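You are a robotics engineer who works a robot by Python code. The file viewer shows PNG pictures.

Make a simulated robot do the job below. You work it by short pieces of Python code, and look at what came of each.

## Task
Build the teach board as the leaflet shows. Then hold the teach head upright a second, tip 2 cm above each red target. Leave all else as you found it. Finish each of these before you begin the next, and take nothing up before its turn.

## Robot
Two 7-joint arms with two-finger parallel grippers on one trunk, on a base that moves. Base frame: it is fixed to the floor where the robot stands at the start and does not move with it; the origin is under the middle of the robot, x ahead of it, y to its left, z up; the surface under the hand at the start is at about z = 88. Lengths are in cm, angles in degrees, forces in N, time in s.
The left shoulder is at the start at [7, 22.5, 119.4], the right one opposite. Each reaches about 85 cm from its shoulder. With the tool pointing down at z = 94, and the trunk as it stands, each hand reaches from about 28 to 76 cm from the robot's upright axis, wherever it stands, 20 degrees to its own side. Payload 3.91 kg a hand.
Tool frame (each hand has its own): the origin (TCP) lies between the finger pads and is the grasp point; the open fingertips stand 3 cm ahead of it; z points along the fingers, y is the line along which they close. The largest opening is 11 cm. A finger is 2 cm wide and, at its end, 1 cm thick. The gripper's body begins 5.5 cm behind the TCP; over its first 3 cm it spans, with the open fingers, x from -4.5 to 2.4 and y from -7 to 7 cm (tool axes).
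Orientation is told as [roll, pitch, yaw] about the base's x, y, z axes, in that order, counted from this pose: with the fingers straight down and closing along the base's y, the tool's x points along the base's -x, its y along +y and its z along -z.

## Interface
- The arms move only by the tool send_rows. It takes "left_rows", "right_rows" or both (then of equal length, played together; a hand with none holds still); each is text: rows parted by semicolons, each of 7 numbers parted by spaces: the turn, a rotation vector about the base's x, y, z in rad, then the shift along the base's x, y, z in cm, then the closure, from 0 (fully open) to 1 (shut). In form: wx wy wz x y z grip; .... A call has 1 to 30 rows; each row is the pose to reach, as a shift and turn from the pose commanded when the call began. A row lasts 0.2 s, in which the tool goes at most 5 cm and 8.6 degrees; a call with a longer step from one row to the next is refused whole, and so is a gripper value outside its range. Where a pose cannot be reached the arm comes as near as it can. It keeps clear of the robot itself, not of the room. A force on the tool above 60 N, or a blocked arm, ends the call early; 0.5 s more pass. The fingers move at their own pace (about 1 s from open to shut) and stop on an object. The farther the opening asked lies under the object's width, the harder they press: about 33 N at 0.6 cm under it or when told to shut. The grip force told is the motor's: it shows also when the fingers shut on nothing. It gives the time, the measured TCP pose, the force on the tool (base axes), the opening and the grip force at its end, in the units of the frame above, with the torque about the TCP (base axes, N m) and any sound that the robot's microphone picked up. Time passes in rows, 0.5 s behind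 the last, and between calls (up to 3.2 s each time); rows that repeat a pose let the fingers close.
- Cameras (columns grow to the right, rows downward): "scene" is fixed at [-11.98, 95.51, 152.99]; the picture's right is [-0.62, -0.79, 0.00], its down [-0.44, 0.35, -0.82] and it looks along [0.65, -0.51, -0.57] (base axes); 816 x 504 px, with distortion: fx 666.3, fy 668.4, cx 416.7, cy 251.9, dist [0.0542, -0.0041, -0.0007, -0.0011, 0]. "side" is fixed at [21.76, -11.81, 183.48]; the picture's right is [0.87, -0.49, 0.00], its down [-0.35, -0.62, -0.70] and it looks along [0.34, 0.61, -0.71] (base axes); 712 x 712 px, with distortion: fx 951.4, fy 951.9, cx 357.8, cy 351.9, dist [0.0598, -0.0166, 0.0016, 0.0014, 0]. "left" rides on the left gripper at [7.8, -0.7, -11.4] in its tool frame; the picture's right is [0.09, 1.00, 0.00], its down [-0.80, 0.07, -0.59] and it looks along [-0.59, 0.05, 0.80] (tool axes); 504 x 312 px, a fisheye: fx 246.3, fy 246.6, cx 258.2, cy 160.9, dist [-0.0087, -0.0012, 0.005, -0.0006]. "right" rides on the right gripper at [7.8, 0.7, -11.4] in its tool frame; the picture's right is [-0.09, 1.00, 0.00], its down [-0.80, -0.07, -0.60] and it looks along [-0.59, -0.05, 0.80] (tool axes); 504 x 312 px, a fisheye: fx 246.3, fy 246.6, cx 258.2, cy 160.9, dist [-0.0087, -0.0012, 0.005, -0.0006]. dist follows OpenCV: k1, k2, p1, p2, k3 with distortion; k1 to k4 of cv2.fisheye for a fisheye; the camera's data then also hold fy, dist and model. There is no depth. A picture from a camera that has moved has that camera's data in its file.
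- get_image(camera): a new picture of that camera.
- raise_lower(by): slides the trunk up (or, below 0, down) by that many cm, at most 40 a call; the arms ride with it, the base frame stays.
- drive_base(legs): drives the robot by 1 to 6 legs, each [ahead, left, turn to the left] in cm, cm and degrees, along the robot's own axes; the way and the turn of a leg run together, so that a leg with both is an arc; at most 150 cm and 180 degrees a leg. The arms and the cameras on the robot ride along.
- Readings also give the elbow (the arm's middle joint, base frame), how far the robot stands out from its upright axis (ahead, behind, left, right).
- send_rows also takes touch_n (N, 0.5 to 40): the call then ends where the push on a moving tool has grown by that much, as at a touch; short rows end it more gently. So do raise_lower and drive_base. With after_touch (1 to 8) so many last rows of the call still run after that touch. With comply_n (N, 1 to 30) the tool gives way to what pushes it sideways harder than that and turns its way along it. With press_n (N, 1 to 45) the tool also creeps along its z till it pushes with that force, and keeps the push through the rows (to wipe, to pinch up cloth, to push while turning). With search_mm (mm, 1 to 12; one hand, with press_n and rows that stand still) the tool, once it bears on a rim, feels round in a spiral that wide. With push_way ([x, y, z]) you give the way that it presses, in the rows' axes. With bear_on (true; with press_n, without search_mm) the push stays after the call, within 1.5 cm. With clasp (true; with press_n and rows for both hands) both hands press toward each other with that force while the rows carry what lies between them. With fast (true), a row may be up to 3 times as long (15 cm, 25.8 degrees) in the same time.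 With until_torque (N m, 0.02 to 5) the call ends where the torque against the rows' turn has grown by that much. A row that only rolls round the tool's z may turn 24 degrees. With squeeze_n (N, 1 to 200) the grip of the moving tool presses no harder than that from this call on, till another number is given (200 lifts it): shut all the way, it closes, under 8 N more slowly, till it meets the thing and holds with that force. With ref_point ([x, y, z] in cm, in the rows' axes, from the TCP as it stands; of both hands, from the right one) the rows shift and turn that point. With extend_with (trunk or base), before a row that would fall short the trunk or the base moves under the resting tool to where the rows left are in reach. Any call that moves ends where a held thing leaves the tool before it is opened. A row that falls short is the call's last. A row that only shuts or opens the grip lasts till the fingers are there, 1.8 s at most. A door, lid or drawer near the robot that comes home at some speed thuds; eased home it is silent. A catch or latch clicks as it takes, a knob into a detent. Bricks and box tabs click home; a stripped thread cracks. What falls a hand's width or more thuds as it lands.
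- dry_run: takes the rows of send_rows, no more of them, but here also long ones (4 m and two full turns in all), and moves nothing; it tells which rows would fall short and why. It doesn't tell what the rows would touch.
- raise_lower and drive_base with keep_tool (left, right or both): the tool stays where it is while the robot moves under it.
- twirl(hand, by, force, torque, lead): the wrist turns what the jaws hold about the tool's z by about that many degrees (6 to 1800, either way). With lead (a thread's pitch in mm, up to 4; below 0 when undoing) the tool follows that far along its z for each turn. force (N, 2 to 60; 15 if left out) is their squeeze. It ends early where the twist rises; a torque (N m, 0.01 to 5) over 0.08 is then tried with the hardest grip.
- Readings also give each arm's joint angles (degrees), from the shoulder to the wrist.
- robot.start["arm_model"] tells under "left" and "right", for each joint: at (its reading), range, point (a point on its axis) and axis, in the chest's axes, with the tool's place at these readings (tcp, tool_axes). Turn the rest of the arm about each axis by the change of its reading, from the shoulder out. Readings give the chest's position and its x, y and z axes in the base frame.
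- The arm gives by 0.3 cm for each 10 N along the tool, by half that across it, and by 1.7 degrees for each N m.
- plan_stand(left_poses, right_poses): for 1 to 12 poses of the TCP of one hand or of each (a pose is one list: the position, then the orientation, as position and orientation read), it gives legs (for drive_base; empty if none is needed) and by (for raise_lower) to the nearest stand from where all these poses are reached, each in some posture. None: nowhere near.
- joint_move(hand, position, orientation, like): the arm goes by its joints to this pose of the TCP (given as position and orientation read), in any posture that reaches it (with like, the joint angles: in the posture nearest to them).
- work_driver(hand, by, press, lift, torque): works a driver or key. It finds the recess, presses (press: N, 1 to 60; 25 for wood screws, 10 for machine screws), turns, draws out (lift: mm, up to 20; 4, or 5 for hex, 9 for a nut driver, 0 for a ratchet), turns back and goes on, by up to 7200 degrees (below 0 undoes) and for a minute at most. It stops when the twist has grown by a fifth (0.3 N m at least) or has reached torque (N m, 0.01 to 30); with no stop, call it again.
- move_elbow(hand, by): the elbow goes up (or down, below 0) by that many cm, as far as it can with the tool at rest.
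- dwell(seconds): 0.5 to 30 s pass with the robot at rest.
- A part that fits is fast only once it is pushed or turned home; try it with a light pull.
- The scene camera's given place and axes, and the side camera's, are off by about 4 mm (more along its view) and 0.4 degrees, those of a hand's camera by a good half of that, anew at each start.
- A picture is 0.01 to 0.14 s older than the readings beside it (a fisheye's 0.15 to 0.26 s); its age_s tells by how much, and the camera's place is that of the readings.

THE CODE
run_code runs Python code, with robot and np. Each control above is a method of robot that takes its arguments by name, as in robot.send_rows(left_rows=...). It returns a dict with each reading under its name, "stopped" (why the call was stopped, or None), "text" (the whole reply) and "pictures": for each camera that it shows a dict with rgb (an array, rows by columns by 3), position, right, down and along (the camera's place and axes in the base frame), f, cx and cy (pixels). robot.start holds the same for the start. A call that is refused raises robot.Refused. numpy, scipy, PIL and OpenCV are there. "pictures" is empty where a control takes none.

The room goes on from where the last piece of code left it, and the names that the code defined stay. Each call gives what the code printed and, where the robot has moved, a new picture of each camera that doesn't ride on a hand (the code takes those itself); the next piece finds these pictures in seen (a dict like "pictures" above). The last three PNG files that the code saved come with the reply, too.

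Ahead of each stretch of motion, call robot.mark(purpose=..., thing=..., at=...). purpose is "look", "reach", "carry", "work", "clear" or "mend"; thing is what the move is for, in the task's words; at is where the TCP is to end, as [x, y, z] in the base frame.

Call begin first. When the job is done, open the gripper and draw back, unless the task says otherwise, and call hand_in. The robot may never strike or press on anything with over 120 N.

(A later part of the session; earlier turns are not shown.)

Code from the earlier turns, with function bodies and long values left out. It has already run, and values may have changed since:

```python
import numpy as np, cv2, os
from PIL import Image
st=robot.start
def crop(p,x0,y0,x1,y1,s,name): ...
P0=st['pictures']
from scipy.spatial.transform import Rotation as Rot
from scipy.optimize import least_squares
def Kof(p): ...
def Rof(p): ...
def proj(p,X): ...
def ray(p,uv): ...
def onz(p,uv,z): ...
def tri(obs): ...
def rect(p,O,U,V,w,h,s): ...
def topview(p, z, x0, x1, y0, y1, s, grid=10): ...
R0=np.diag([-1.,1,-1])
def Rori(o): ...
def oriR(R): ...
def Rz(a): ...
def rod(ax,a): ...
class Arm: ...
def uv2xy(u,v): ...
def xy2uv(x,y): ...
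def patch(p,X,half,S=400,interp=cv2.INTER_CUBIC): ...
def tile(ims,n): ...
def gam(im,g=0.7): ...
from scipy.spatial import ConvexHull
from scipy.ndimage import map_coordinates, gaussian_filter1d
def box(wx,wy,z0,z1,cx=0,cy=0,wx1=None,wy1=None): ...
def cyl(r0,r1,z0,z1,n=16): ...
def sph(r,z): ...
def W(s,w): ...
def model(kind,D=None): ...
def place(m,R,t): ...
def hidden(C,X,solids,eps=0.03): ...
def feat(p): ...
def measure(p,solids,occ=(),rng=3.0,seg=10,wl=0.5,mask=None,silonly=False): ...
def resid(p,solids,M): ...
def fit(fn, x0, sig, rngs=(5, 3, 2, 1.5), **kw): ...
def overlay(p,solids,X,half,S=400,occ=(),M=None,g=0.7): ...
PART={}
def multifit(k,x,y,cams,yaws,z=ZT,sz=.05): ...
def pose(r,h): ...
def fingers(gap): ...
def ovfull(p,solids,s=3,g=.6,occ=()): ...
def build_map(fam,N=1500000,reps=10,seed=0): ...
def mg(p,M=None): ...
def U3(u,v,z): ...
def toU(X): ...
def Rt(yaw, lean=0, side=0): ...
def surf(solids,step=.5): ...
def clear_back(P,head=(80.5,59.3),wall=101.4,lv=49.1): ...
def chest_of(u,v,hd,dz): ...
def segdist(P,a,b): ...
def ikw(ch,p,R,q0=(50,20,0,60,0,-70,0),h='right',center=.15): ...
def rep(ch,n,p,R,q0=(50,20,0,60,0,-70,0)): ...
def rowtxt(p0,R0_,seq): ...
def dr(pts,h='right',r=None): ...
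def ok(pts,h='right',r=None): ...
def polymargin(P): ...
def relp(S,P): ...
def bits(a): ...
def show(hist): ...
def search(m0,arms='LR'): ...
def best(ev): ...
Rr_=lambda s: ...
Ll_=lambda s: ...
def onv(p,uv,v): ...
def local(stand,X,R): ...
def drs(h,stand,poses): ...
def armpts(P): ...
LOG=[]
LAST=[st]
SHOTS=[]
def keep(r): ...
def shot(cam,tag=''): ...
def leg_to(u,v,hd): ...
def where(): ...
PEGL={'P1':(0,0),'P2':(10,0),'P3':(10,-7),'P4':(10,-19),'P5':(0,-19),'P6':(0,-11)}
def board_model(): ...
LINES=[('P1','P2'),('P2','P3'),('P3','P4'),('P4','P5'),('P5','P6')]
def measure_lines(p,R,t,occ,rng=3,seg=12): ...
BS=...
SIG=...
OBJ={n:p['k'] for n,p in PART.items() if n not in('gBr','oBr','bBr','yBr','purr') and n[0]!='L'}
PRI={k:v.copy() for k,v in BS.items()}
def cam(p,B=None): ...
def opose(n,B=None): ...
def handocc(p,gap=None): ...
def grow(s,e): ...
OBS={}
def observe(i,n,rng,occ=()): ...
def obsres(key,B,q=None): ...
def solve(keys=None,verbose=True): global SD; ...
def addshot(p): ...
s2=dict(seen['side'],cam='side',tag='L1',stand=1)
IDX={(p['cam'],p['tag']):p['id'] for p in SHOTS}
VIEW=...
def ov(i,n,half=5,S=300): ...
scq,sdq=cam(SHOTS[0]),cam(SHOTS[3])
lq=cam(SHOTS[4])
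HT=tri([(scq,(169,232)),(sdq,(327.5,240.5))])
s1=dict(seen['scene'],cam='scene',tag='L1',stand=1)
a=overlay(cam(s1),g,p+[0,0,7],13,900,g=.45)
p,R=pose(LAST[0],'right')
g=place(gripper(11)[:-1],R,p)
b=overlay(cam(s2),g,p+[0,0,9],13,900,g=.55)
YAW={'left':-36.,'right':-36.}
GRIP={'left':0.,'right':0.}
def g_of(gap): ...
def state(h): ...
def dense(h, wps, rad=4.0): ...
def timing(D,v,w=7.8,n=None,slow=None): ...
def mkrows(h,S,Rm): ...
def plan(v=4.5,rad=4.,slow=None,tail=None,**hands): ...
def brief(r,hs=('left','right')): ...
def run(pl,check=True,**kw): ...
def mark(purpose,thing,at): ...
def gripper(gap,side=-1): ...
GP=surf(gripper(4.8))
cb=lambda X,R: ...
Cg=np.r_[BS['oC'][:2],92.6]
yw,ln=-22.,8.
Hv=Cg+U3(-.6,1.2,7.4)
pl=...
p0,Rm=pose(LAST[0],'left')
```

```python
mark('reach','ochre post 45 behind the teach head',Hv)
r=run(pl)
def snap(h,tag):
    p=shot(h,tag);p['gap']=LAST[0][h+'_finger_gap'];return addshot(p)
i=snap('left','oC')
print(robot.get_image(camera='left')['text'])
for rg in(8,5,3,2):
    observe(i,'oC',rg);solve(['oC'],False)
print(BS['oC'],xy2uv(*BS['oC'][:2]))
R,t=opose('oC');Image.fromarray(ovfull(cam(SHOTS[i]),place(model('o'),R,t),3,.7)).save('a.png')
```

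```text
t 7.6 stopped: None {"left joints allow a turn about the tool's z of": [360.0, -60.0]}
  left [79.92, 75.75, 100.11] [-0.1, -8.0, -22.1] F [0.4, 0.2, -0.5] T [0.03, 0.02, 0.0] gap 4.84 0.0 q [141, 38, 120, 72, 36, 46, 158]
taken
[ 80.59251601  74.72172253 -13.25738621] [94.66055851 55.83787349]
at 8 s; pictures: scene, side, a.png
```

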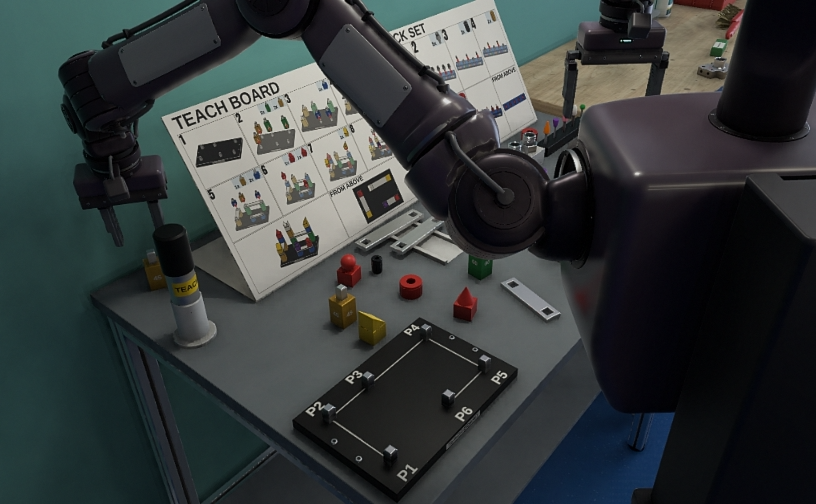

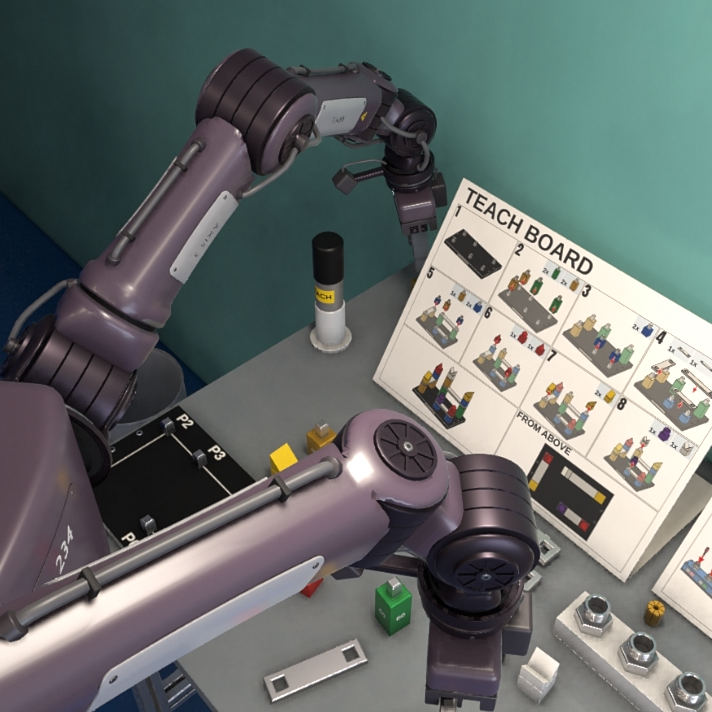

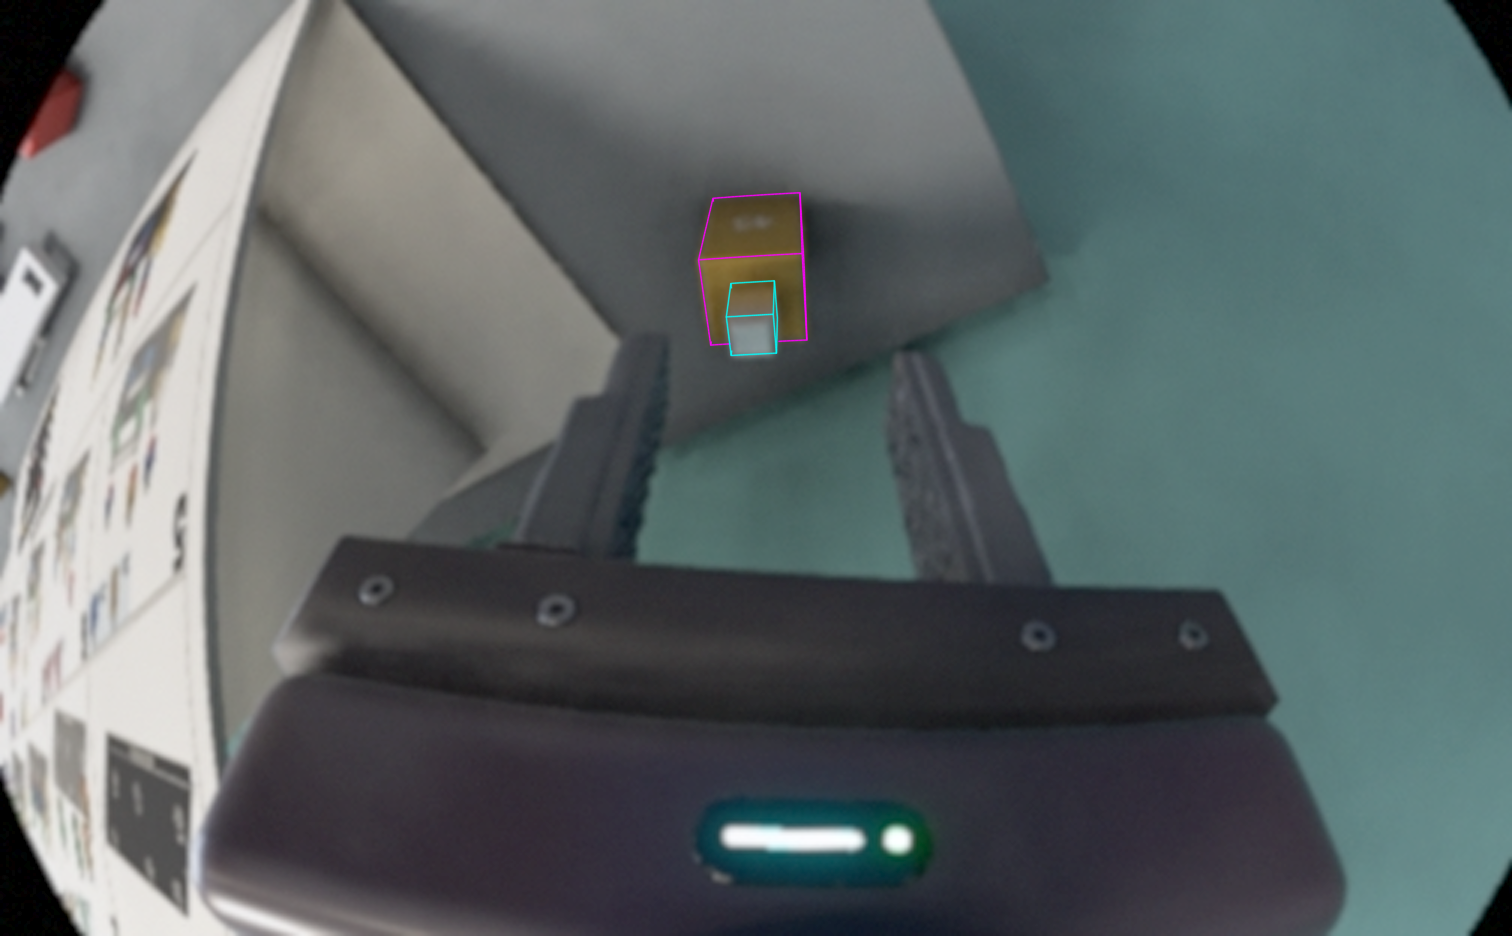

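```python
solve();print(BS['oC'],BS['zt'],BS['cam_left'])
yw=-21.5
Cg=np.r_[BS['oC'][:2],92.5]+Rz(yw)@[-.15,0,0]
print(cb(Cg,Rt(yw,8)))
pl=plan(left=[(Cg+[0,0,5],yw,8,None),(Cg,yw,8,None)],v=2,rad=1.5,tail=[{},{'left':1.}])
mark('reach','ochre post 45 behind the teach head',Cg)
r=run(pl)
i=snap('left','oC held')
def heldfit(i,kind,R0w,t0w,sig=(.3,.06,.15,1,2,1),rngs=(5,3,2,1.5),show=True):
    # pose of the held part, as a change (tool axes) from the given world pose
    p=SHOTS[i];q=cam(p);Rm=p['Rt'];oc=[grow(s,.08) for s in handocc(p)]
    def ps(v): return Rm@Rot.from_rotvec(np.radians(v[3:])).as_matrix()@Rm.T@R0w,t0w+Rm@v[:3]
    v,inf=fit(lambda v:[(q,place(model(kind),*ps(v)),oc)],np.zeros(6),sig,rngs=rngs,seg=8)
    R,t=ps(v);print('held',np.round(v,2),inf['n'],inf['rms'],inf['sd'])
    return R,t,overlay(q,place(model(kind),R,t),t+[0,0,2],5,700,occ=oc,M=inf['Ms'][0])
R,t,im=heldfit(i,'o',Rz(yw),np.r_[BS['oC'][:2],BS['zt']],sig=(.3,.3,.1,1,2,1));Image.fromarray(im).save('a.png')
p,Rm=pose(LAST[0],'left');print(Rm.T@(t-p))
```

```text
rms 0.56 518
[ 80.7005849   74.7436224  -13.08210809] [87.9190575] [ 0.01134193  0.07131482 -0.01034461 -0.31296644  0.04642544 -0.03503644]
[1.8 1.6 2.8]
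t 10.2 stopped: None {'left_mean force': [-0.19, -0.21, 0.42], 'right_mean force': [0.12, -0.02, -0.04], "left joints allow a turn about the tool's z of": [360.0, -50.0]}
  left [80.39, 74.73, 92.57] [0.0, -7.8, -21.2] F [-1.5, 0.4, 1.4] T [0.02, 0.02, -0.01] gap 2.79 33.1 q [131, 42, 128, 71, 32, 40, 158]
held [-0.18  0.04 -0.   -0.03 -2.94  0.17] 26 0.24 [0.02  0.02  0.039 0.303 0.528 0.355]
[0.16860884 0.16017335 4.64380329]
at 10 s; pictures: scene, side, a.png
```

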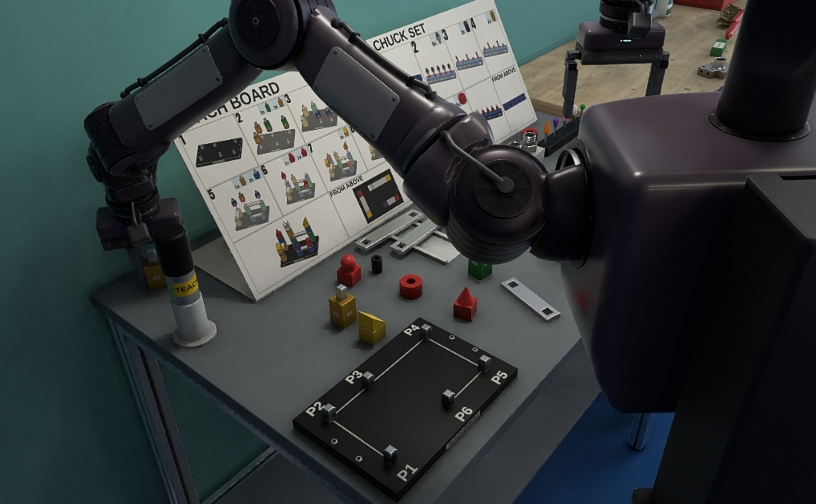

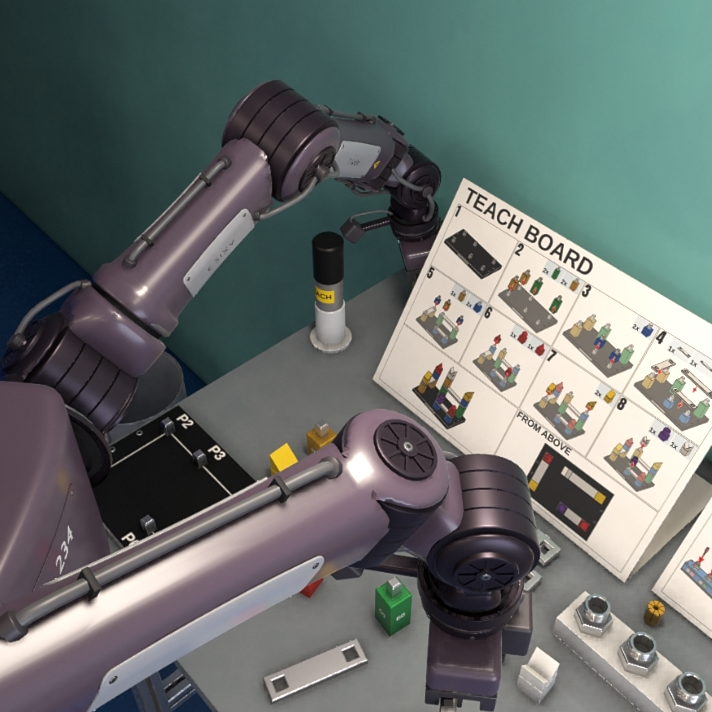

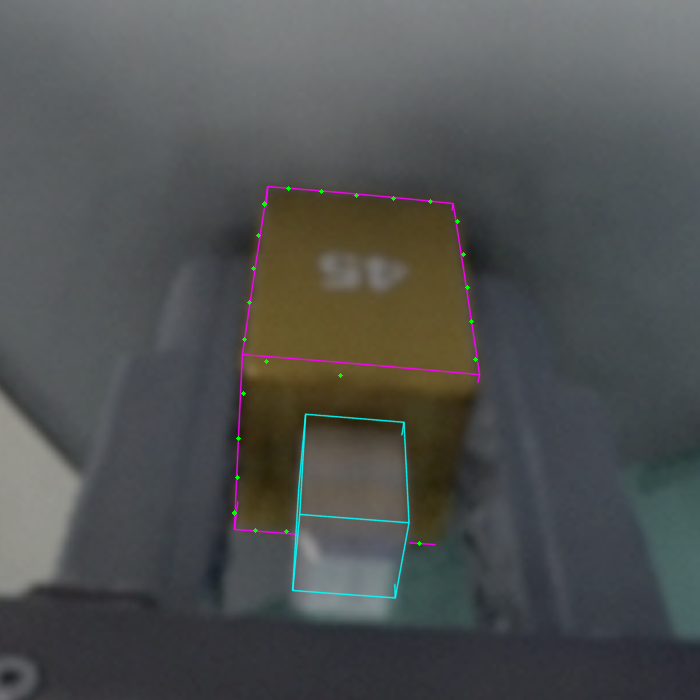

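```python
def ringcentre(p,uv,r=6):
    Y=feat(p)[0];c=np.array(uv,float);a=np.linspace(0,np.pi,24,endpoint=False);rr=np.arange(1,r,.5)
    d=(rr[:,None,None]*np.stack([np.cos(a),np.sin(a)],-1)).reshape(-1,2)
    f=lambda c:map_coordinates(Y,(c+d).T[::-1],order=3)-map_coordinates(Y,(c-d).T[::-1],order=3)
    return least_squares(f,c,diff_step=1e-4).x
SCR={}
for h,ids,pts in[('left',[2,4,8,9],[(375,589),(555,609),(1038,635),(1193,635)]),('right',[1,5],[(342,638),(500,641),(1008,613),(1193,591)])]:
    cs=np.array([[ringcentre(SHOTS[i],(np.array(q)+.5)/3-.5) for q in pts] for i in ids]);print(h,[SHOTS[i]['tag'] for i in ids],cs.mean(0).round(2),cs.std(0).round(2));SCR[h]=(ids[0],cs.mean(0))
BS['screw']=np.array([2.2,-6.3,2.5,4.6]);PRI['screw']=BS['screw'].copy();SIG['screw']=[.06,.5,.5,.5]
def toolcam(i,B):
    p=SHOTS[i];q=cam(dict(p,id=-1),B);q=dict(q);q['position']=p['Rt'].T@(q['position']-p['tcp'])
    for k in('right','down','along'):q[k]=p['Rt'].T@q[k]
    return q
for i in(1,5,2,4,8,9):
    q=toolcam(i,dict(BS,cam_left=np.zeros(6),cam_right=np.zeros(6)));print(i,np.round(q['position'],3),np.round(q['along'],4),np.round(q['right'],4))
a,_=patch(cam(SHOTS[9]),t+[0,0,2],4,800);b,_=patch(cam(SHOTS[8]),t+[0,0,2.5],4,800)
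Image.fromarray(gam(np.hstack([a,b]),.6)).save('a.png')
```

```text
left ['start', 'L1', 'oC', 'oC held'] [[125.13 195.77]
 [185.16 202.53]
 [346.05 211.35]
 [398.71 209.3 ]] [[0.16 0.16]
 [0.28 0.2 ]
 [0.16 0.05]
 [2.03 3.07]]
right ['start', 'L1'] [[113.14 212.34]
 [167.37 211.12]
 [335.3  202.06]
 [397.85 196.52]] [[0.04 0.  ]
 [0.87 1.77]
 [0.23 1.81]
 [0.08 0.05]]
1 [  7.69    0.66  -11.451] [-0.5903 -0.0521  0.8055] [-8.770e-02  9.961e-01  2.000e-04]
5 [  7.773   0.73  -11.389] [-0.5913 -0.0515  0.8048] [-0.0884  0.9961 -0.0012]
2 [  7.661  -0.697 -11.429] [-0.5912  0.0513  0.8049] [ 8.620e-02  9.963e-01 -2.000e-04]
4 [  7.827  -0.601 -11.535] [-0.5921  0.0533  0.8041] [ 8.860e-02  9.961e-01 -7.000e-04]
8 [  7.813  -0.695 -11.538] [-0.5909  0.0511  0.8051] [8.710e-02 9.962e-01 7.000e-04]
9 [  7.824  -0.617 -11.458] [-0.5899  0.0539  0.8057] [ 0.0896  0.996  -0.001 ]
at 10 s; pictures: a.png
```

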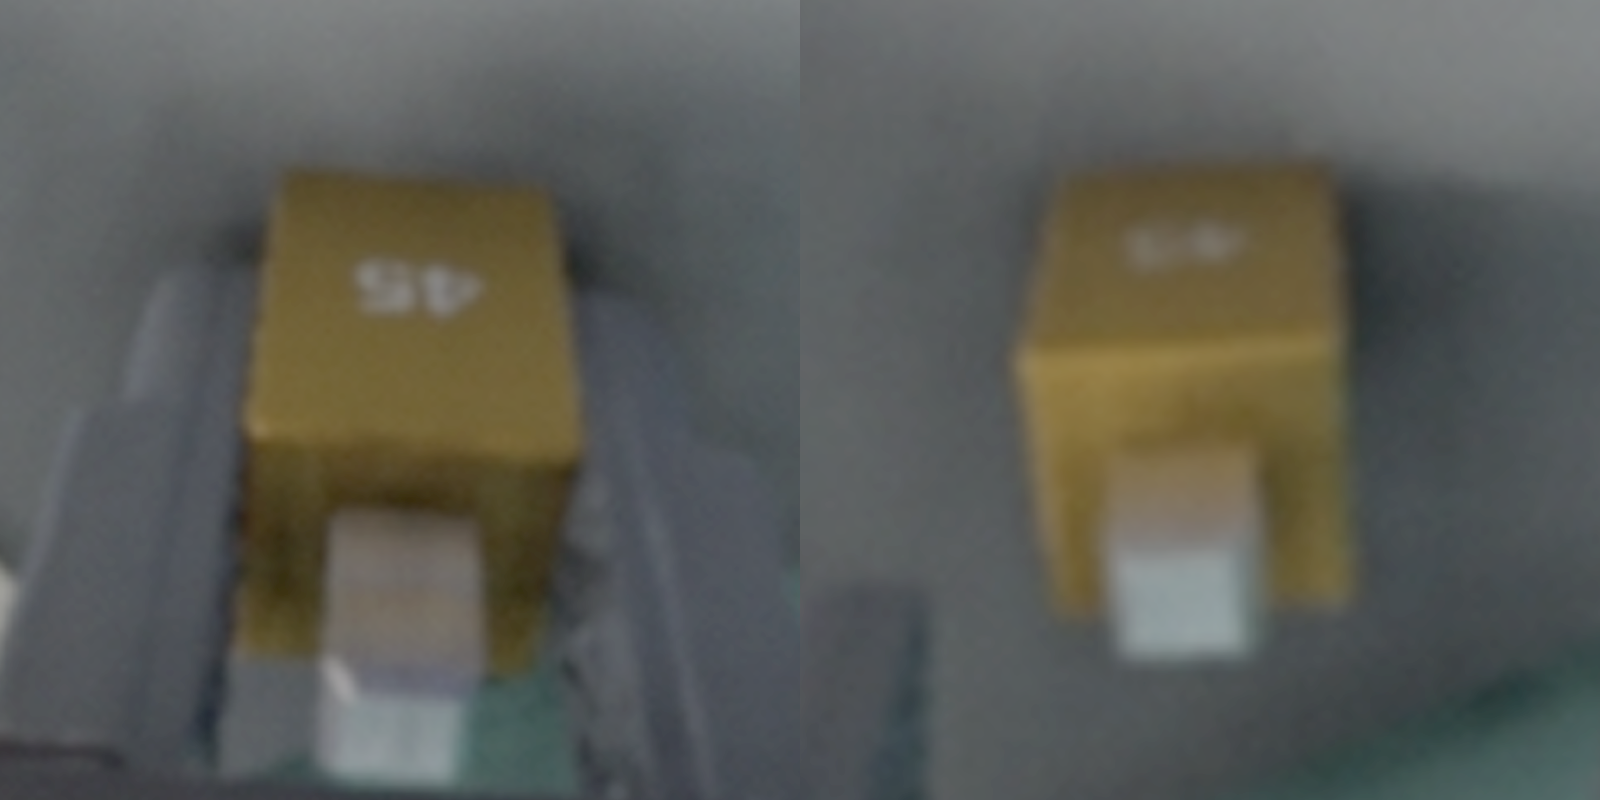

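```python
for a,b in[(2,1),(4,5)]:
    A_,B_=SHOTS[a],SHOTS[b];print(A_['position'],B_['position'],np.round(Rof(A_)@(B_['position']-A_['position']),3),np.round(Rot.from_matrix(Rof(A_)@Rof(B_).T).as_rotvec(degrees=True),3),np.linalg.norm(A_['position']-B_['position']),np.linalg.norm(A_['tcp']-B_['tcp']),A_['along'][2],B_['along'][2])
for k in range(3):
    r=robot.get_image(camera='right');p=r['pictures']['right'];print(p['position'],p['along'],p['age_s'],list(r.keys()))
r=robot.get_image(camera='left');p=r['pictures']['left'];print(p['position'],SHOTS[9]['position'],np.abs(p['rgb'].astype(int)-SHOTS[9]['rgb']).mean())
for l in LOG:print(l['right_position'],l['right_orientation'],l['chest position'],l['trunk travel left (down, up)'],l['robot x, y, heading'])
```

```text
[-1.0000e-02  5.0000e+01  1.3234e+02] [ 36.58   1.01 127.11] [-52.009  22.723  23.345] [ 0.057 -5.991  8.101] 61.369382431306896 62.487730795733015 -0.805 -0.8054
[ 37.76  80.51 132.34] [ 38.61  19.37 126.95] [-51.956  22.731  23.49 ] [ 0.059 -6.033  8.046] 61.383012307966766 62.410368529596106 -0.8051 -0.8056
[ 38.57  19.34 126.96] [ 0.4459 -0.3906 -0.8054] 0.202 ['stopped', 'text', 'taken', 'pictures']
[ 38.57  19.34 126.96] [ 0.4459 -0.3906 -0.8054] 0.202 ['stopped', 'text', 'taken', 'pictures']
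[ 38.57  19.34 126.96] [ 0.4459 -0.3906 -0.8054] 0.202 ['stopped', 'text', 'taken', 'pictures']
[ 71.49  77.52 102.86] [ 71.49  77.52 102.86] 2.7393522758106092
[44.43, 14.19, 115.55] [-0.2, 0.1, -36.0] [8.73, 39.9, 119.32] [-68.9, 25.1] [8.34, 40.16, -36.1]
[44.41, 14.17, 115.56] [-0.2, 0.1, -36.0] [8.83, 40.02, 119.31] [-68.9, 25.1] [8.34, 40.16, -36.1]
[44.4, 14.17, 115.56] [-0.2, 0.1, -36.0] [8.82, 40.0, 119.31] [-68.9, 25.1] [8.34, 40.17, -36.1]
at 10 s; pictures: none, as the robot has not moved
```

```python
def mount(h):
    s=1 if h=='left' else -1
    al=np.array([-.5909,.0522*s,.8051]);al/=np.linalg.norm(al);ri=np.array([.0878*s,.9961,0]);ri-=al*(ri@al);ri/=np.linalg.norm(ri)
    return np.array([7.79,-.68*s,-11.44]),np.array([ri,np.cross(al,ri),al])
def regular(p):
    if 'tcp' not in p or 'raw' in p:return
    p['raw']=(p['position'].copy(),Rof(p),p['tcp'].copy(),p['Rt'].copy());m,M=mount(p['cam'])
    R2=Rof(p).T@M;R=Rot.from_matrix(np.array([R2,p['Rt']])).mean().as_matrix()
    t=(p['tcp']+p['position']-R@m)/2;p['tcp']=t;p['Rt']=R;p['position']=t+R@m;p['right'],p['down'],p['along']=M@R.T
for p in SHOTS:regular(p)
for k in BS:
    if k.startswith('shot'):SIG[k]=[.05]*3+[.06]*3
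def snap(h,tag,n=5):
    p=shot(h,tag);a=p['rgb'].astype(np.float32)
    for _ in range(n-1):a+=robot.get_image(camera=h)['pictures'][h]['rgb']
    a/=n;p['rgb']=np.clip(np.round(a),0,255).astype(np.uint8)
    Y=a@np.array([.3,.59,.11],np.float32);p['_f']=np.stack([Y,a[...,0]-Y,a[...,2]-Y,a[...,1]-Y],0)
    if h in('left','right'):p['gap']=LAST[0][h+'_finger_gap'];regular(p)
    return addshot(p)
def toolpose(i,B=None):
    B=B or BS;p=SHOTS[i];e=B['shot%d'%i];return p['tcp']+e[:3],Rot.from_rotvec(np.radians(e[3:])).as_matrix()@p['Rt']
def ringcentre(p,uv,r=5):
    Y=cv2.GaussianBlur(feat(p)[0],(0,0),.8);a=np.linspace(0,np.pi,24,endpoint=False);rr=np.arange(1,r,.5)
    d=(rr[:,None,None]*np.stack([np.cos(a),np.sin(a)],-1)).reshape(-1,2);best=None
    for dx in np.arange(-1.5,1.51,.1):
        for dy in np.arange(-1.5,1.51,.1):
            c=np.array(uv)+[dx,dy];e=((map_coordinates(Y,(c+d).T[::-1],order=1)-map_coordinates(Y,(c-d).T[::-1],order=1))**2).sum()
            if best is None or e<best[0]:best=(e,c)
    return best[1]
iL=snap('left','oC held');iR=snap('right','L1b')
for h,ids,pts in[('left',[2,4,8,iL],[(375,589),(555,609),(1038,635),(1193,635)]),('right',[1,5,iR],[(342,638),(500,641),(1008,613),(1193,591)])]:
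    cs=np.array([[ringcentre(SHOTS[i],(np.array(q)+.5)/3-.5) for q in pts] for i in ids]);print(h,np.median(cs,0).round(2).tolist(),cs.std(0).round(2).tolist());SCR[h]=(ids[0],np.median(cs,0))
def toolcam(h,B=None):
    B=B or BS;m,M=mount(h);d=B['cam_'+h];q={k:P0[h][k] for k in('f','fy','cx','cy','dist','model')}
    q['position']=m+M.T@d[:3];q['right'],q['down'],q['along']=Rot.from_rotvec(np.radians(d[3:])).as_matrix()@M;return q
def screwres(B):
    x,z,y1,y2=B['screw'];X=np.array([[x,y,z] for y in(-y2,-y1,y1,y2)])
    return np.concatenate([(proj(toolcam(h,B),X)-SCR[h][1]).ravel() for h in SCR])/.3
HELD={}   # name -> (hand, kind, lean of the part in the hand); BS[name] = x, z, tilt in the tool frame
def hpose(n,B=None):
    B=B or BS;x,z,tl,y,yw=B[n];h,k,rot=HELD[n]
    return rod(np.array([0,1.,0]),np.radians(tl))@R0@Rz(rot+yw),np.array([x,y,z])
def hcam(i,B=None):
    p=SHOTS[i];feat(p);return dict(toolcam(p['cam'],B),rgb=p['rgb'],_f=p['_f'])
def bevel(X,s,i,j,C,rho):
    # where a rounded edge shows, for a sharp edge i-j of solid s seen from C (all in the part's frame)
    V=s['V'];d=V[j]-V[i];d/=np.linalg.norm(d);eq=ConvexHull(V).equations
    on=[e[:3] for e in eq if abs(e[:3]@V[i]+e[3])<1e-6 and abs(e[:3]@V[j]+e[3])<1e-6];n1=on[0];n2=min(on,key=lambda n:n@n1)
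    c=X-rho*(n1+n2)/(1+n1@n2);e=np.cross(d,X-C);e/=np.linalg.norm(e);b=(n1+n2)/np.linalg.norm(n1+n2)
    if (n1@(C-X))*(n2@(C-X))<0: return c+rho*e*np.sign(e@b) if n1@n2>-.3 else X
    return c+rho*b
RHO=.07
def observe(i,n,rng,occ=()):
    p=SHOTS[i]
    if n in HELD:
        q=hcam(i);R,t=hpose(n);k=HELD[n][1];oc=[grow(s,.05) for s in fingers(p['gap'])+[box(4.4,11.4,-10.4,-5.5)]]+list(occ)
    else:
        q=cam(p);R,t=opose(n);k=OBJ.get(n);oc=[grow(s,.15) for s in handocc(p)]+list(occ)
    if n=='board': L=measure_lines(q,R,t,oc+place(board_model()[1:],R,t),rng)
    else:
        m=model(k);M=measure(q,place(m,R,t),oc,rng);C=R.T@(q['position']-t)
        L=[(bevel(m[a]['V'][b]*(1-tm)+m[a]['V'][c]*tm,m[a],b,c,C,RHO),uv,nm,w) for a,b,c,tm,uv,nm,w in M]
    if L:OBS[(i,n)]=tuple(np.array(z) for z in zip(*L))
    else:OBS.pop((i,n),None)
    return len(L)
def obsres(key,B,q=None):
    i,n=key;X,uv,nm,w=OBS[key]
    if n in HELD: R,t=hpose(n,B);q=toolcam(HELD[n][0],B)
    else: R,t=opose(n,B);q=q or cam(SHOTS[i],B)
    return ((proj(q,X@R.T+t)-uv)*nm).sum(1)*w
def solve(keys=None,verbose=True):
    from scipy.sparse import lil_matrix
    from scipy.optimize._numdiff import approx_derivative,group_columns
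    keys=keys or list(BS);sl={};o=0
    for k in keys: sl[k]=slice(o,o+len(BS[k]));o+=len(BS[k])
    x0=np.concatenate([BS[k] for k in keys]);pr=np.concatenate([PRI[k] for k in keys]);sg=np.concatenate([SIG[k] for k in keys]).astype(float)
    dep=lambda k:[kk for kk in(k[1],'zt','cam_'+SHOTS[k[0]]['cam'],'shot%d'%k[0]) if kk in sl]
    OK=[k for k in OBS if dep(k)]
    def f(x):
        B=dict(BS,**{k:x[sl[k]] for k in keys});qs={i:cam(SHOTS[i],B) for i in set(k[0] for k in OK)}
        r=np.concatenate([obsres(k,B,qs[k[0]]) for k in OK]+[np.zeros(0)])/.35
        r=np.sign(r)*np.sqrt(2*np.log1p(r*r/2))
        return np.r_[r,screwres(B),(x-pr)/sg]
    n=sum(len(OBS[k][0]) for k in OK);Sp=lil_matrix((n+16+o,o),dtype=int);a=0
    for k in OK:
        b=a+len(OBS[k][0])
        for kk in dep(k):Sp[a:b,sl[kk]]=1
        a=b
    for kk in('screw','cam_left','cam_right'):
        if kk in sl:Sp[n:n+16,sl[kk]]=1
    for j in range(o):Sp[n+16+j,j]=1
    Sp=Sp.tocsr();gr=group_columns(Sp)
    jac=lambda x:approx_derivative(f,x,method='2-point',abs_step=1e-5,sparsity=(Sp,gr)).toarray()
    r=least_squares(f,x0,jac=jac,x_scale=sg,max_nfev=25,ftol=1e-5);BS.update({k:r.x[sl[k]].copy() for k in keys})
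    sd=np.sqrt(np.diag(np.linalg.pinv(r.jac.T@r.jac)));SD.update({k:sd[sl[k]] for k in keys})
    if verbose:print('rms',np.sqrt(np.mean(r.fun[:n]**2)).round(2),n,'screws',np.abs(r.fun[n:n+16]*.3).max().round(2))
def grasped(h,n,name,i=None,sx=.15,st_=.7):
    # part n was gripped where it stood: start values for its place in the hand
    p,Rm=toolpose(i) if i is not None else pose(LAST[0],h);R,t=opose(n);s,_=state(h);tl=Rm.T@(t-p)
    rot=90*round((BS[n][2]-s[3])/90);HELD[name]=(h,OBJ[n],rot);up=Rm.T@[0,0,1.]
    BS[name]=np.array([tl[0],tl[2],np.degrees(np.arctan2(-up[0],-up[2])),0,0]);PRI[name]=BS[name].copy();SIG[name]=[sx,.08,st_,.015,.2]
    print(name,'start',np.round(BS[name],2),'y was',round(tl[1],2),'rot',rot)
def hov(i,n,half=4,S=700):
    R,t=hpose(n);M=[(0,0,0,0,uv) for uv in OBS[(i,n)][1]] if (i,n) in OBS else None
    return overlay(hcam(i),place(model(HELD[n][1]),R,t),t+R@[0,0,2],half,S,occ=fingers(SHOTS[i]['gap']),M=M,g=.6)
for (i,n) in list(OBS):observe(i,n,1.5,place([cyl(2.1,2.1,88,105.6)],np.eye(3),np.r_[HT[0][:2],0]) if (i,n)==(0,'oC') else ())
solve();grasped('left','oC','h_oC',iL);a=hov(iL,'h_oC')
for rg in(4,3,2):observe(iL,'h_oC',rg);solve()
for k in('cam_left','cam_right','cam_scene','cam_side','screw','zt','board','h_oC','oC'):print(k,np.round(BS[k],2),np.round(SD[k],2))
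Image.fromarray(np.hstack([a,hov(iL,'h_oC')])).save('a.png')
```

```text
left [[125.87, 195.0], [185.42, 202.42], [346.67, 210.53], [395.83, 212.83]] [[0.39, 0.55], [0.39, 0.57], [0.5, 0.7], [1.3, 1.3]]
right [[115.17, 210.83], [166.53, 211.83], [335.67, 203.3], [397.73, 195.77]] [[0.0, 0.0], [0.05, 0.0], [0.0, 0.33], [0.54, 0.31]]
rms 0.53 517 screws 1.16
h_oC start [0.43 4.54 7.77 0.   0.  ] y was -0.07 rot 0
rms 0.55 539 screws 1.15
rms 0.55 539 screws 1.15
rms 0.55 538 screws 1.15
cam_left [-0.13  0.06 -0.12 -0.3  -0.03  0.18] [0.02 0.08 0.09 0.11 0.08 0.07]
cam_right [0.1  0.04 0.29 0.31 0.08 0.19] [0.02 0.08 0.09 0.11 0.08 0.06]
cam_scene [ 0.43  0.09 -0.29  0.08  0.06 -0.3 ] [0.16 0.19 0.11 0.08 0.08 0.05]
cam_side [-0.25 -0.11 -0.35  0.07  0.1  -0.04] [0.21 0.24 0.13 0.11 0.1  0.08]
screw [ 2.23 -6.38  2.6   4.69] [0.06 0.11 0.04 0.08]
zt [87.99] [0.1]
board [28.88 66.83 89.45 12.52] [0.08 0.06 0.1  0.1 ]
h_oC [ 0.25  4.54  7.98 -0.02  0.05] [0.07 0.07 0.48 0.01 0.2 ]
oC [ 80.57  74.66 -13.04] [0.09 0.06 0.64]
at 10 s; pictures: a.png
```

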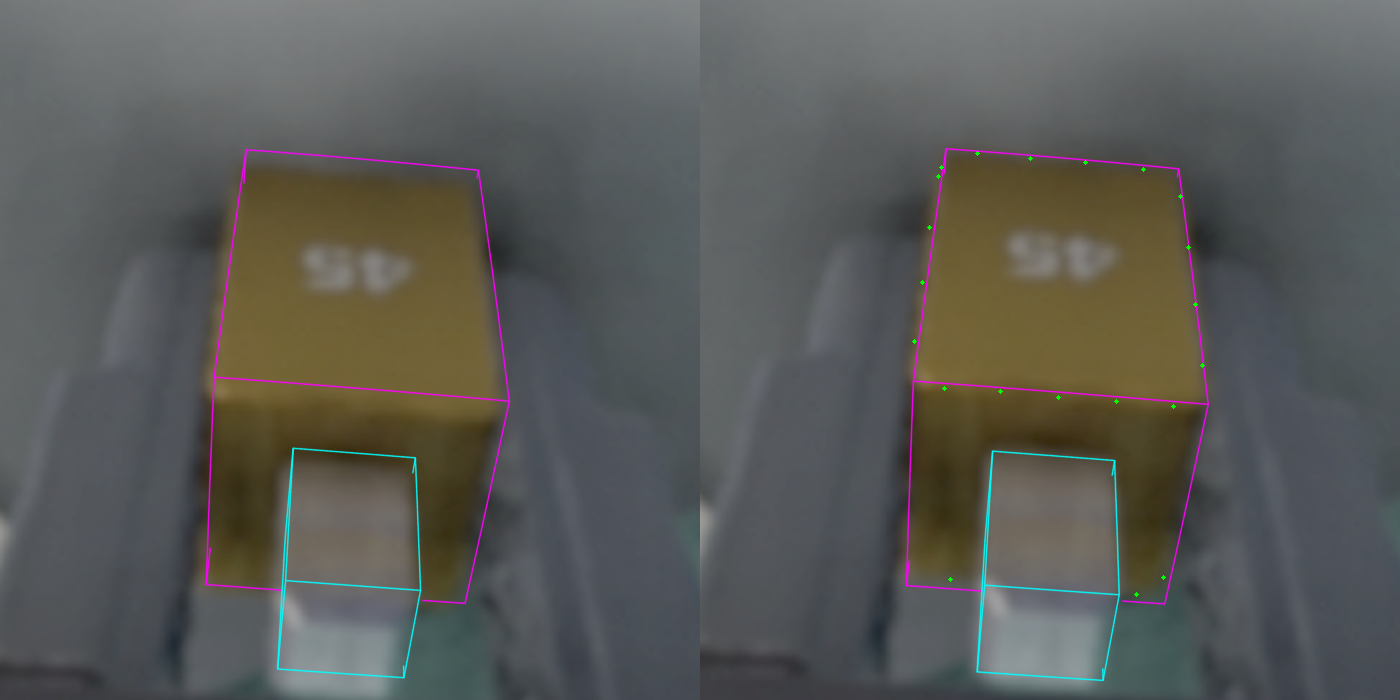

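```python
from scipy.ndimage import gaussian_laplace
def darkcentre(p,uv):
    Y=feat(p)[0];x0,y0=int(uv[0])-10,int(uv[1])-10;Z=cv2.resize(Y[y0:y0+21,x0:x0+21],None,fx=10,fy=10,interpolation=cv2.INTER_CUBIC)
    Lp=gaussian_laplace(Z,14);c=(np.array(uv)-[x0,y0]+.5)*10-.5;yy,xx=np.mgrid[:210,:210];Lp[np.hypot(xx-c[0],yy-c[1])>20]=-1e9
    k=np.unravel_index(Lp.argmax(),Lp.shape);return np.array([x0+(k[1]+.5)/10-.5,y0+(k[0]+.5)/10-.5])
ims=[]
for h,ids,pts in[('left',[2,4,8,iL],[(375,589),(555,609),(1038,635),(1193,635)]),('right',[1,5,iR],[(342,638),(500,641),(1008,613),(1193,591)])]:
    cs=np.array([[darkcentre(SHOTS[i],(np.array(q)+.5)/3-.5) for q in pts] for i in ids]);print(h,np.median(cs,0).round(2).tolist(),cs.std(0).round(2).tolist());SCR[h]=(ids[0],np.median(cs,0))
solve()
for rg in(2,1.5):observe(iL,'h_oC',rg);solve()
for k in('cam_left','cam_right','cam_scene','cam_side','screw','zt','board','h_oC','oC'):print(k,np.round(BS[k],2),np.round(SD[k],2))
print(np.round(screwres(BS)*.3,2))
Image.fromarray(hov(iL,'h_oC')).save('a.png')
```

```text
left [[124.85, 195.95], [184.8, 202.7], [345.95, 211.35], [397.6, 210.95]] [[0.07, 0.0], [0.15, 0.15], [0.04, 0.04], [0.05, 0.04]]
right [[113.15, 212.35], [165.75, 213.45], [335.75, 203.65], [398.05, 196.35]] [[0.14, 0.09], [0.19, 0.05], [0.78, 0.52], [0.38, 0.22]]
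rms 0.55 538 screws 0.42
rms 0.54 538 screws 0.42
rms 0.53 536 screws 0.42
cam_left [-0.11 -0.01  0.04 -0.2  -0.02 -0.14] [0.02 0.08 0.09 0.11 0.08 0.06]
cam_right [ 0.11 -0.04  0.46  0.25  0.03  0.02] [0.02 0.08 0.09 0.11 0.08 0.06]
cam_scene [ 0.16  0.17 -0.19  0.1  -0.04 -0.35] [0.16 0.19 0.11 0.08 0.08 0.05]
cam_side [-0.32 -0.07 -0.18  0.08  0.02 -0.12] [0.21 0.24 0.13 0.11 0.1  0.08]
screw [ 2.23 -6.26  2.58  4.7 ] [0.06 0.11 0.04 0.07]
zt [87.85] [0.1]
board [29.01 66.92 89.3  12.39] [0.08 0.06 0.1  0.1 ]
h_oC [ 0.27  4.47  7.79 -0.01  0.03] [0.07 0.07 0.44 0.01 0.19]
oC [ 80.68  74.66 -13.22] [0.09 0.06 0.64]
[-0.07 -0.06 -0.1   0.03  0.1  -0.04 -0.17  0.09 -0.12  0.18  0.14 -0.42
 -0.03  0.21 -0.03  0.02]
at 10 s; pictures: a.png
```

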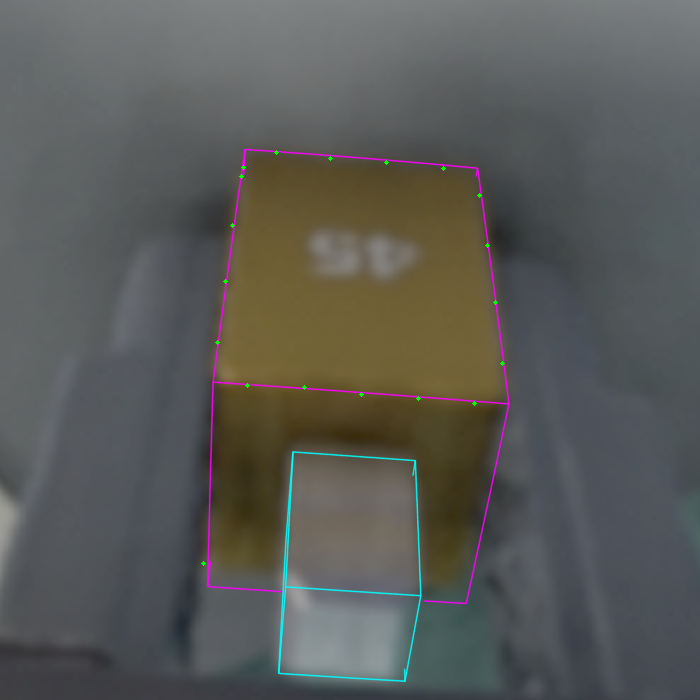

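```python
def peg(n,z=0):
    R,t=opose('board');return R@np.r_[PEGL[n],z]+t
BY=lambda:BS['board'][3]
def cur_stand():
    (u,v),h=where();return (u,v,h,LAST[0]['chest position'][2]-119.3)
def relocal(stand,X,R):
    # the pose that, from the present stand, equals X,R as seen from another stand
    c,Rc=chest_of(*stand);c0,Rc0=chest_of(*cur_stand());return c0+Rc0@Rc.T@(X-c),Rc0@Rc.T@R
def drp(h,seq):
    p0,Rr=pose(LAST[0],h);t=robot.dry_run(**{h+'_rows':rowtxt(p0,Rr,[relocal(s,X,R)+(GRIP[h],) for s,X,R in seq])})['text'];return t[:170]
S0=np.array(cur_stand());print(S0)
for M1 in[(7,51,-12,0),(7,52,-12,0)]:
  M1=np.array(M1,float)
  for K in[U3(66,62,112),U3(72,61,112)]:
    R=Rt(-21.5,8);seq=[(S0,U3(93,58.3,108),R),(S0,U3(84,61,113),R),(S0,K,R)]+[(S0+(M1-S0)*f,K,R) for f in(.25,.5,.75,1)]+[(M1,peg('P1',10),Rt(-77.6,8)),(M1,peg('P1',4.5),Rt(-77.6,8))]
    seq+=[(M1,np.r_[BS['oA'][:2],z],Rt(-79.6)) for z in(101,92.5)]+[(M1,peg('P2',z),Rt(-77.6)) for z in(10,4.5)]
    print(M1,np.round(toU(K)),drp('left',seq))
  for n,yw,P,py in[('gA',-85.7,'P3',-77.6),('gB',-134,'P4',-167.6),('bA',-108.6,'P6',-77.6),('bB',-123.5,'P5',-77.6)]:
    seq=[(M1,np.r_[BS['gA'][:2],104],Rt(-85.7))]+[(M1,np.r_[BS[n][:2],z],Rt(yw)) for z in(102,91.5,102)]+[(M1,peg(P,z),Rt(py)) for z in(12,3.5)]
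    print(n,drp('right',seq))
q=cam(SHOTS[iR]);q2=cam(SHOTS[1])
Image.fromarray(np.hstack([topview(q,88,33,72,-10,38,20,5),topview(q2,88,33,72,-10,38,20,5)])).save('a.png')
```

```text
[ 1.67e+01  3.75e+01 -4.84e+01  1.00e-02]
[  7.  51. -12.   0.] [ 66.  62. 112.] left hand would fall short: row 7, 8, 9, 10, 11, 12, 13 (row 7: joint 3, 7 at its end (1 is at the shoulder); short by 10.7 cm and 7.0 degrees; another posture of the arm
[  7.  51. -12.   0.] [ 72.  61. 112.] left hand would fall short: row 7, 8, 9, 10, 11, 12, 13 (row 7: joint 3, 7 at its end (1 is at the shoulder); short by 14.5 cm and 9.0 degrees; another posture of the arm
gA every row is in reach
gB every row is in reach
bA every row is in reach
bB every row is in reach
[  7.  52. -12.   0.] [ 66.  62. 112.] left hand would fall short: row 7, 8, 9, 10, 11, 12, 13 (row 7: joint 3, 7 at its end (1 is at the shoulder); short by 11.9 cm and 8.0 degrees; another posture of the arm
[  7.  52. -12.   0.] [ 72.  61. 112.] left hand would fall short: row 6, 7, 8, 9, 10, 11, 12, 13 (row 6: joint 3, 7 at its end (1 is at the shoulder); short by 1.3 cm and 1.0 degrees; another posture of the a
gA every row is in reach
gB every row is in reach
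bA every row is in reach
bB every row is in reach
at 10 s; pictures: scene, side, a.png
```

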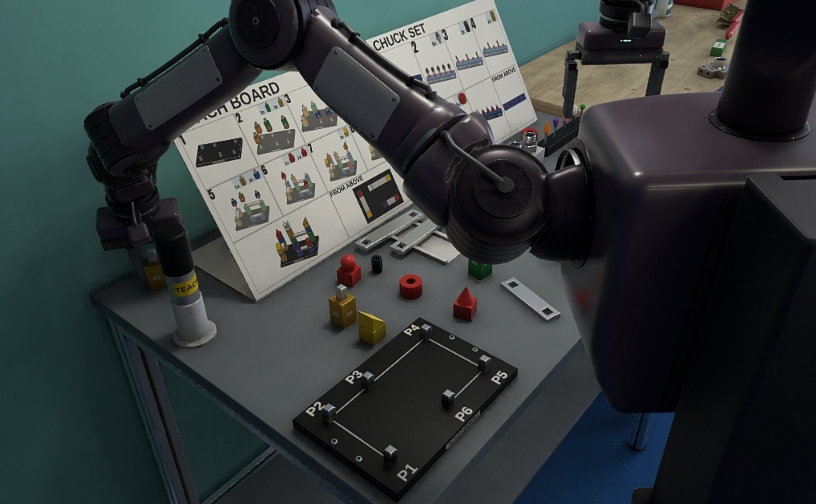

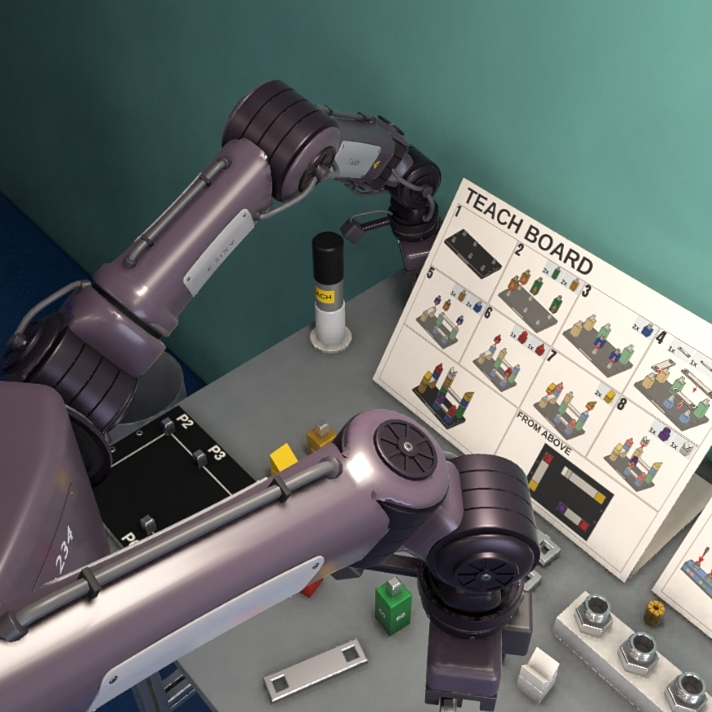

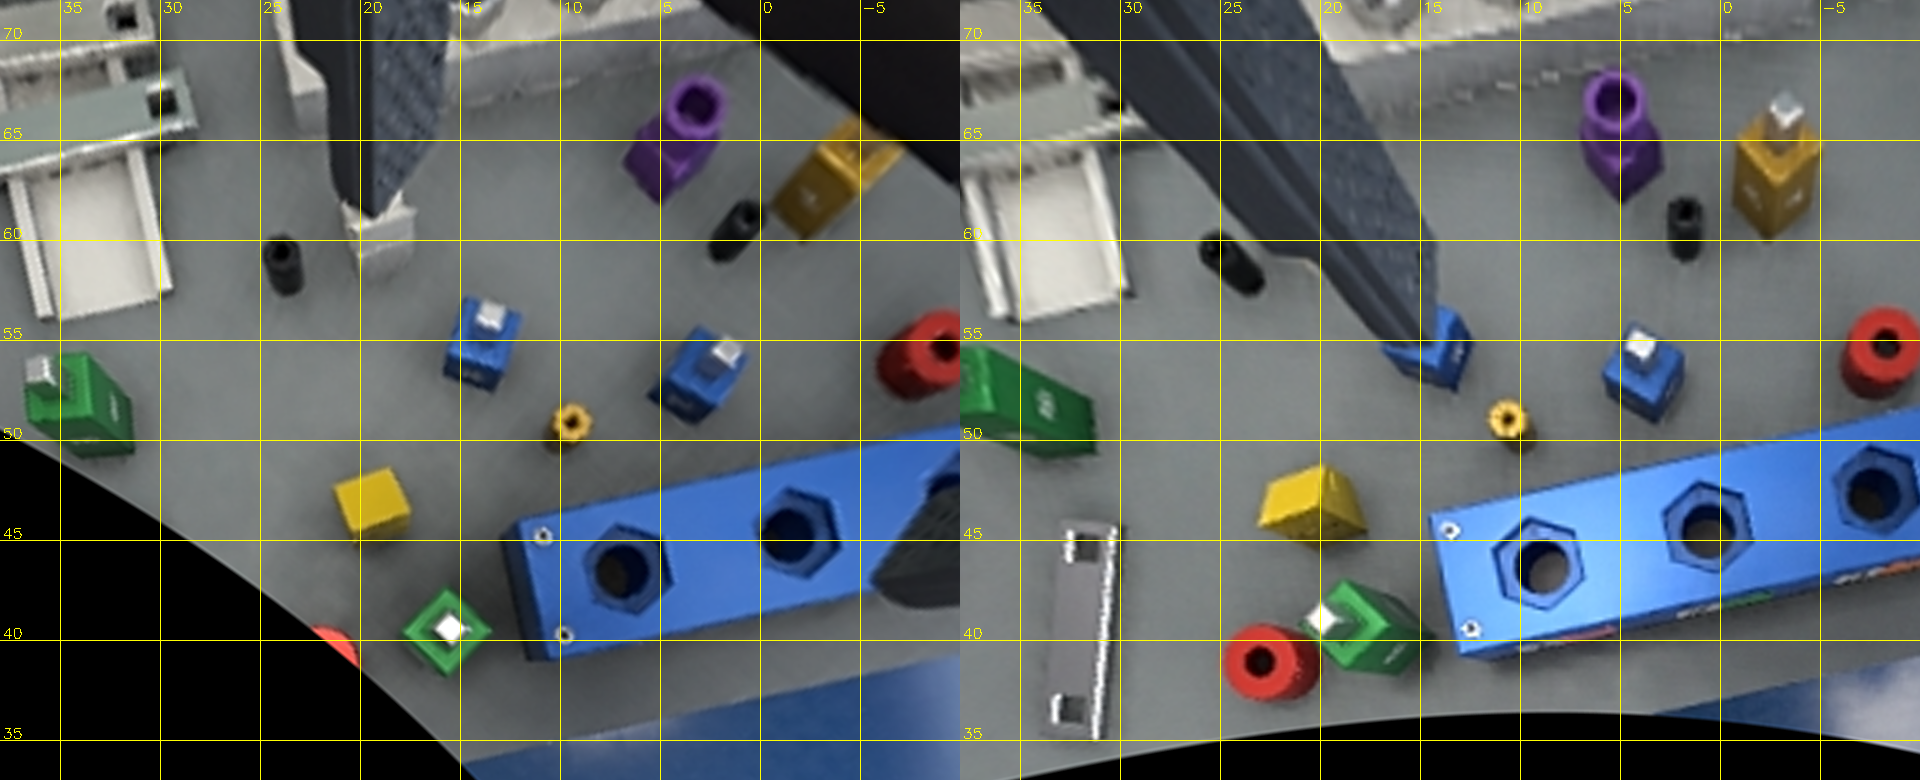

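```python
GP=np.vstack([surf(gripper(2.8)),surf(place(model('o'),*hpose('h_oC')))])
for M1 in[(7,51,-12,0)]:
  M1=np.array(M1,float)
  for K in[U3(68,64,112),U3(72,62,112),U3(64,62,112)]:
    R=Rt(-77.6,8)
    pl=plan(left=[(Cg+U3(-.3,.7,8),-21.5,8,None),(U3(92,59,113.5),-21.5,8,None),(U3(80,62,114),None,None,None),(K,-77.6,8,1.)],v=4,rad=4,slow=lambda D:np.where(D[:,2]<104,2.5,9))
    seq=[(S0,s[:3],Rt(s[3],s[4])) for s in pl['S']['left']]+[(S0+(M1-S0)*f,K,R) for f in(.25,.5,.75,1)]+[(M1,peg('P1',10),Rt(-77.6,8)),(M1,peg('P1',4.5),Rt(-77.6,8))]
    seq+=[(M1,np.r_[BS['oA'][:2],z],Rt(-79.6)) for z in(101,92.5)]+[(M1,peg('P2',z),Rt(-77.6)) for z in(10,4.5)]
    print(M1,np.round(toU(K)),pl['n'],drp('left',seq))
for s in pl['S']['left']:print(np.round(toU(s[:3]),1),np.round(s[3:],2),cb(s[:3],Rt(s[3],s[4])))
```

```text
[  7.  51. -12.   0.] [ 68.  64. 112.] 16 left hand would fall short: row 21, 22, 23, 24, 25, 26 (row 21: the arm would meet the robot's body; short by 26.4 cm and 0.0 degrees; another posture of the arm reaches 
[  7.  51. -12.   0.] [ 72.  62. 112.] 16 left hand would fall short: row 21, 22, 23, 24, 25, 26 (row 21: the arm would meet the robot's body; short by 27.3 cm and 0.0 degrees; another posture of the arm reaches 
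[  7.  51. -12.   0.] [ 64.  62. 112.] 16 left hand would fall short: row 20, 21, 22, 23, 24, 25, 26 (row 20: the arm would meet the robot's body; short by 2.2 cm and 2.0 degrees; another posture of the arm reach
[94.5 56.  93.5] [-21.23   7.82   1.  ] [2.  1.4 2.7]
[94.4 56.2 95.9] [-21.33   7.88   1.  ] [2.1 1.6 2.6]
[94.3 56.4 98.3] [-21.42   7.94   1.  ] [2.1 2.4 2.2]
[ 94.2  56.7 100.7] [-21.5   8.    1. ] [2.3 4.4 2.3]
[ 93.9  57.1 103. ] [-21.5   8.    1. ] [2.6 6.6 2.4]
[ 93.3  57.7 106.3] [-21.5   8.    1. ] [3.2 9.1 3.3]
[ 92.6  58.4 110. ] [-21.5   8.    1. ] [3.8 9.  5.4]
[ 90.7  59.2 112.9] [-23.04   8.     1.  ] [5.6 7.5 7.3]
[ 87.5  60.1 113.7] [-30.57   8.     1.  ] [8.4 5.2 9.2]
[ 83.8  61.  113.8] [-38.09   8.     1.  ] [11.7  3.9 11.7]
[ 80.1  61.7 113.8] [-45.62   8.     1.  ] [15.2  3.9 14.3]
[ 76.3  62.  113.5] [-53.14   8.     1.  ] [18.8  3.6 16.3]
[ 72.5  62.  113.1] [-60.67   8.     1.  ] [22.5  5.1 18.6]
[ 68.7  62.  112.6] [-68.19   8.     1.  ] [26.3  8.2 21.1]
[ 65.2  62.  112.1] [-75.25   8.     1.  ] [30.  11.3 23.6]
[ 64.  62. 112.] [-77.6   8.    1. ] [31.2 12.4 24.5]
at 10 s; pictures: scene, side
```

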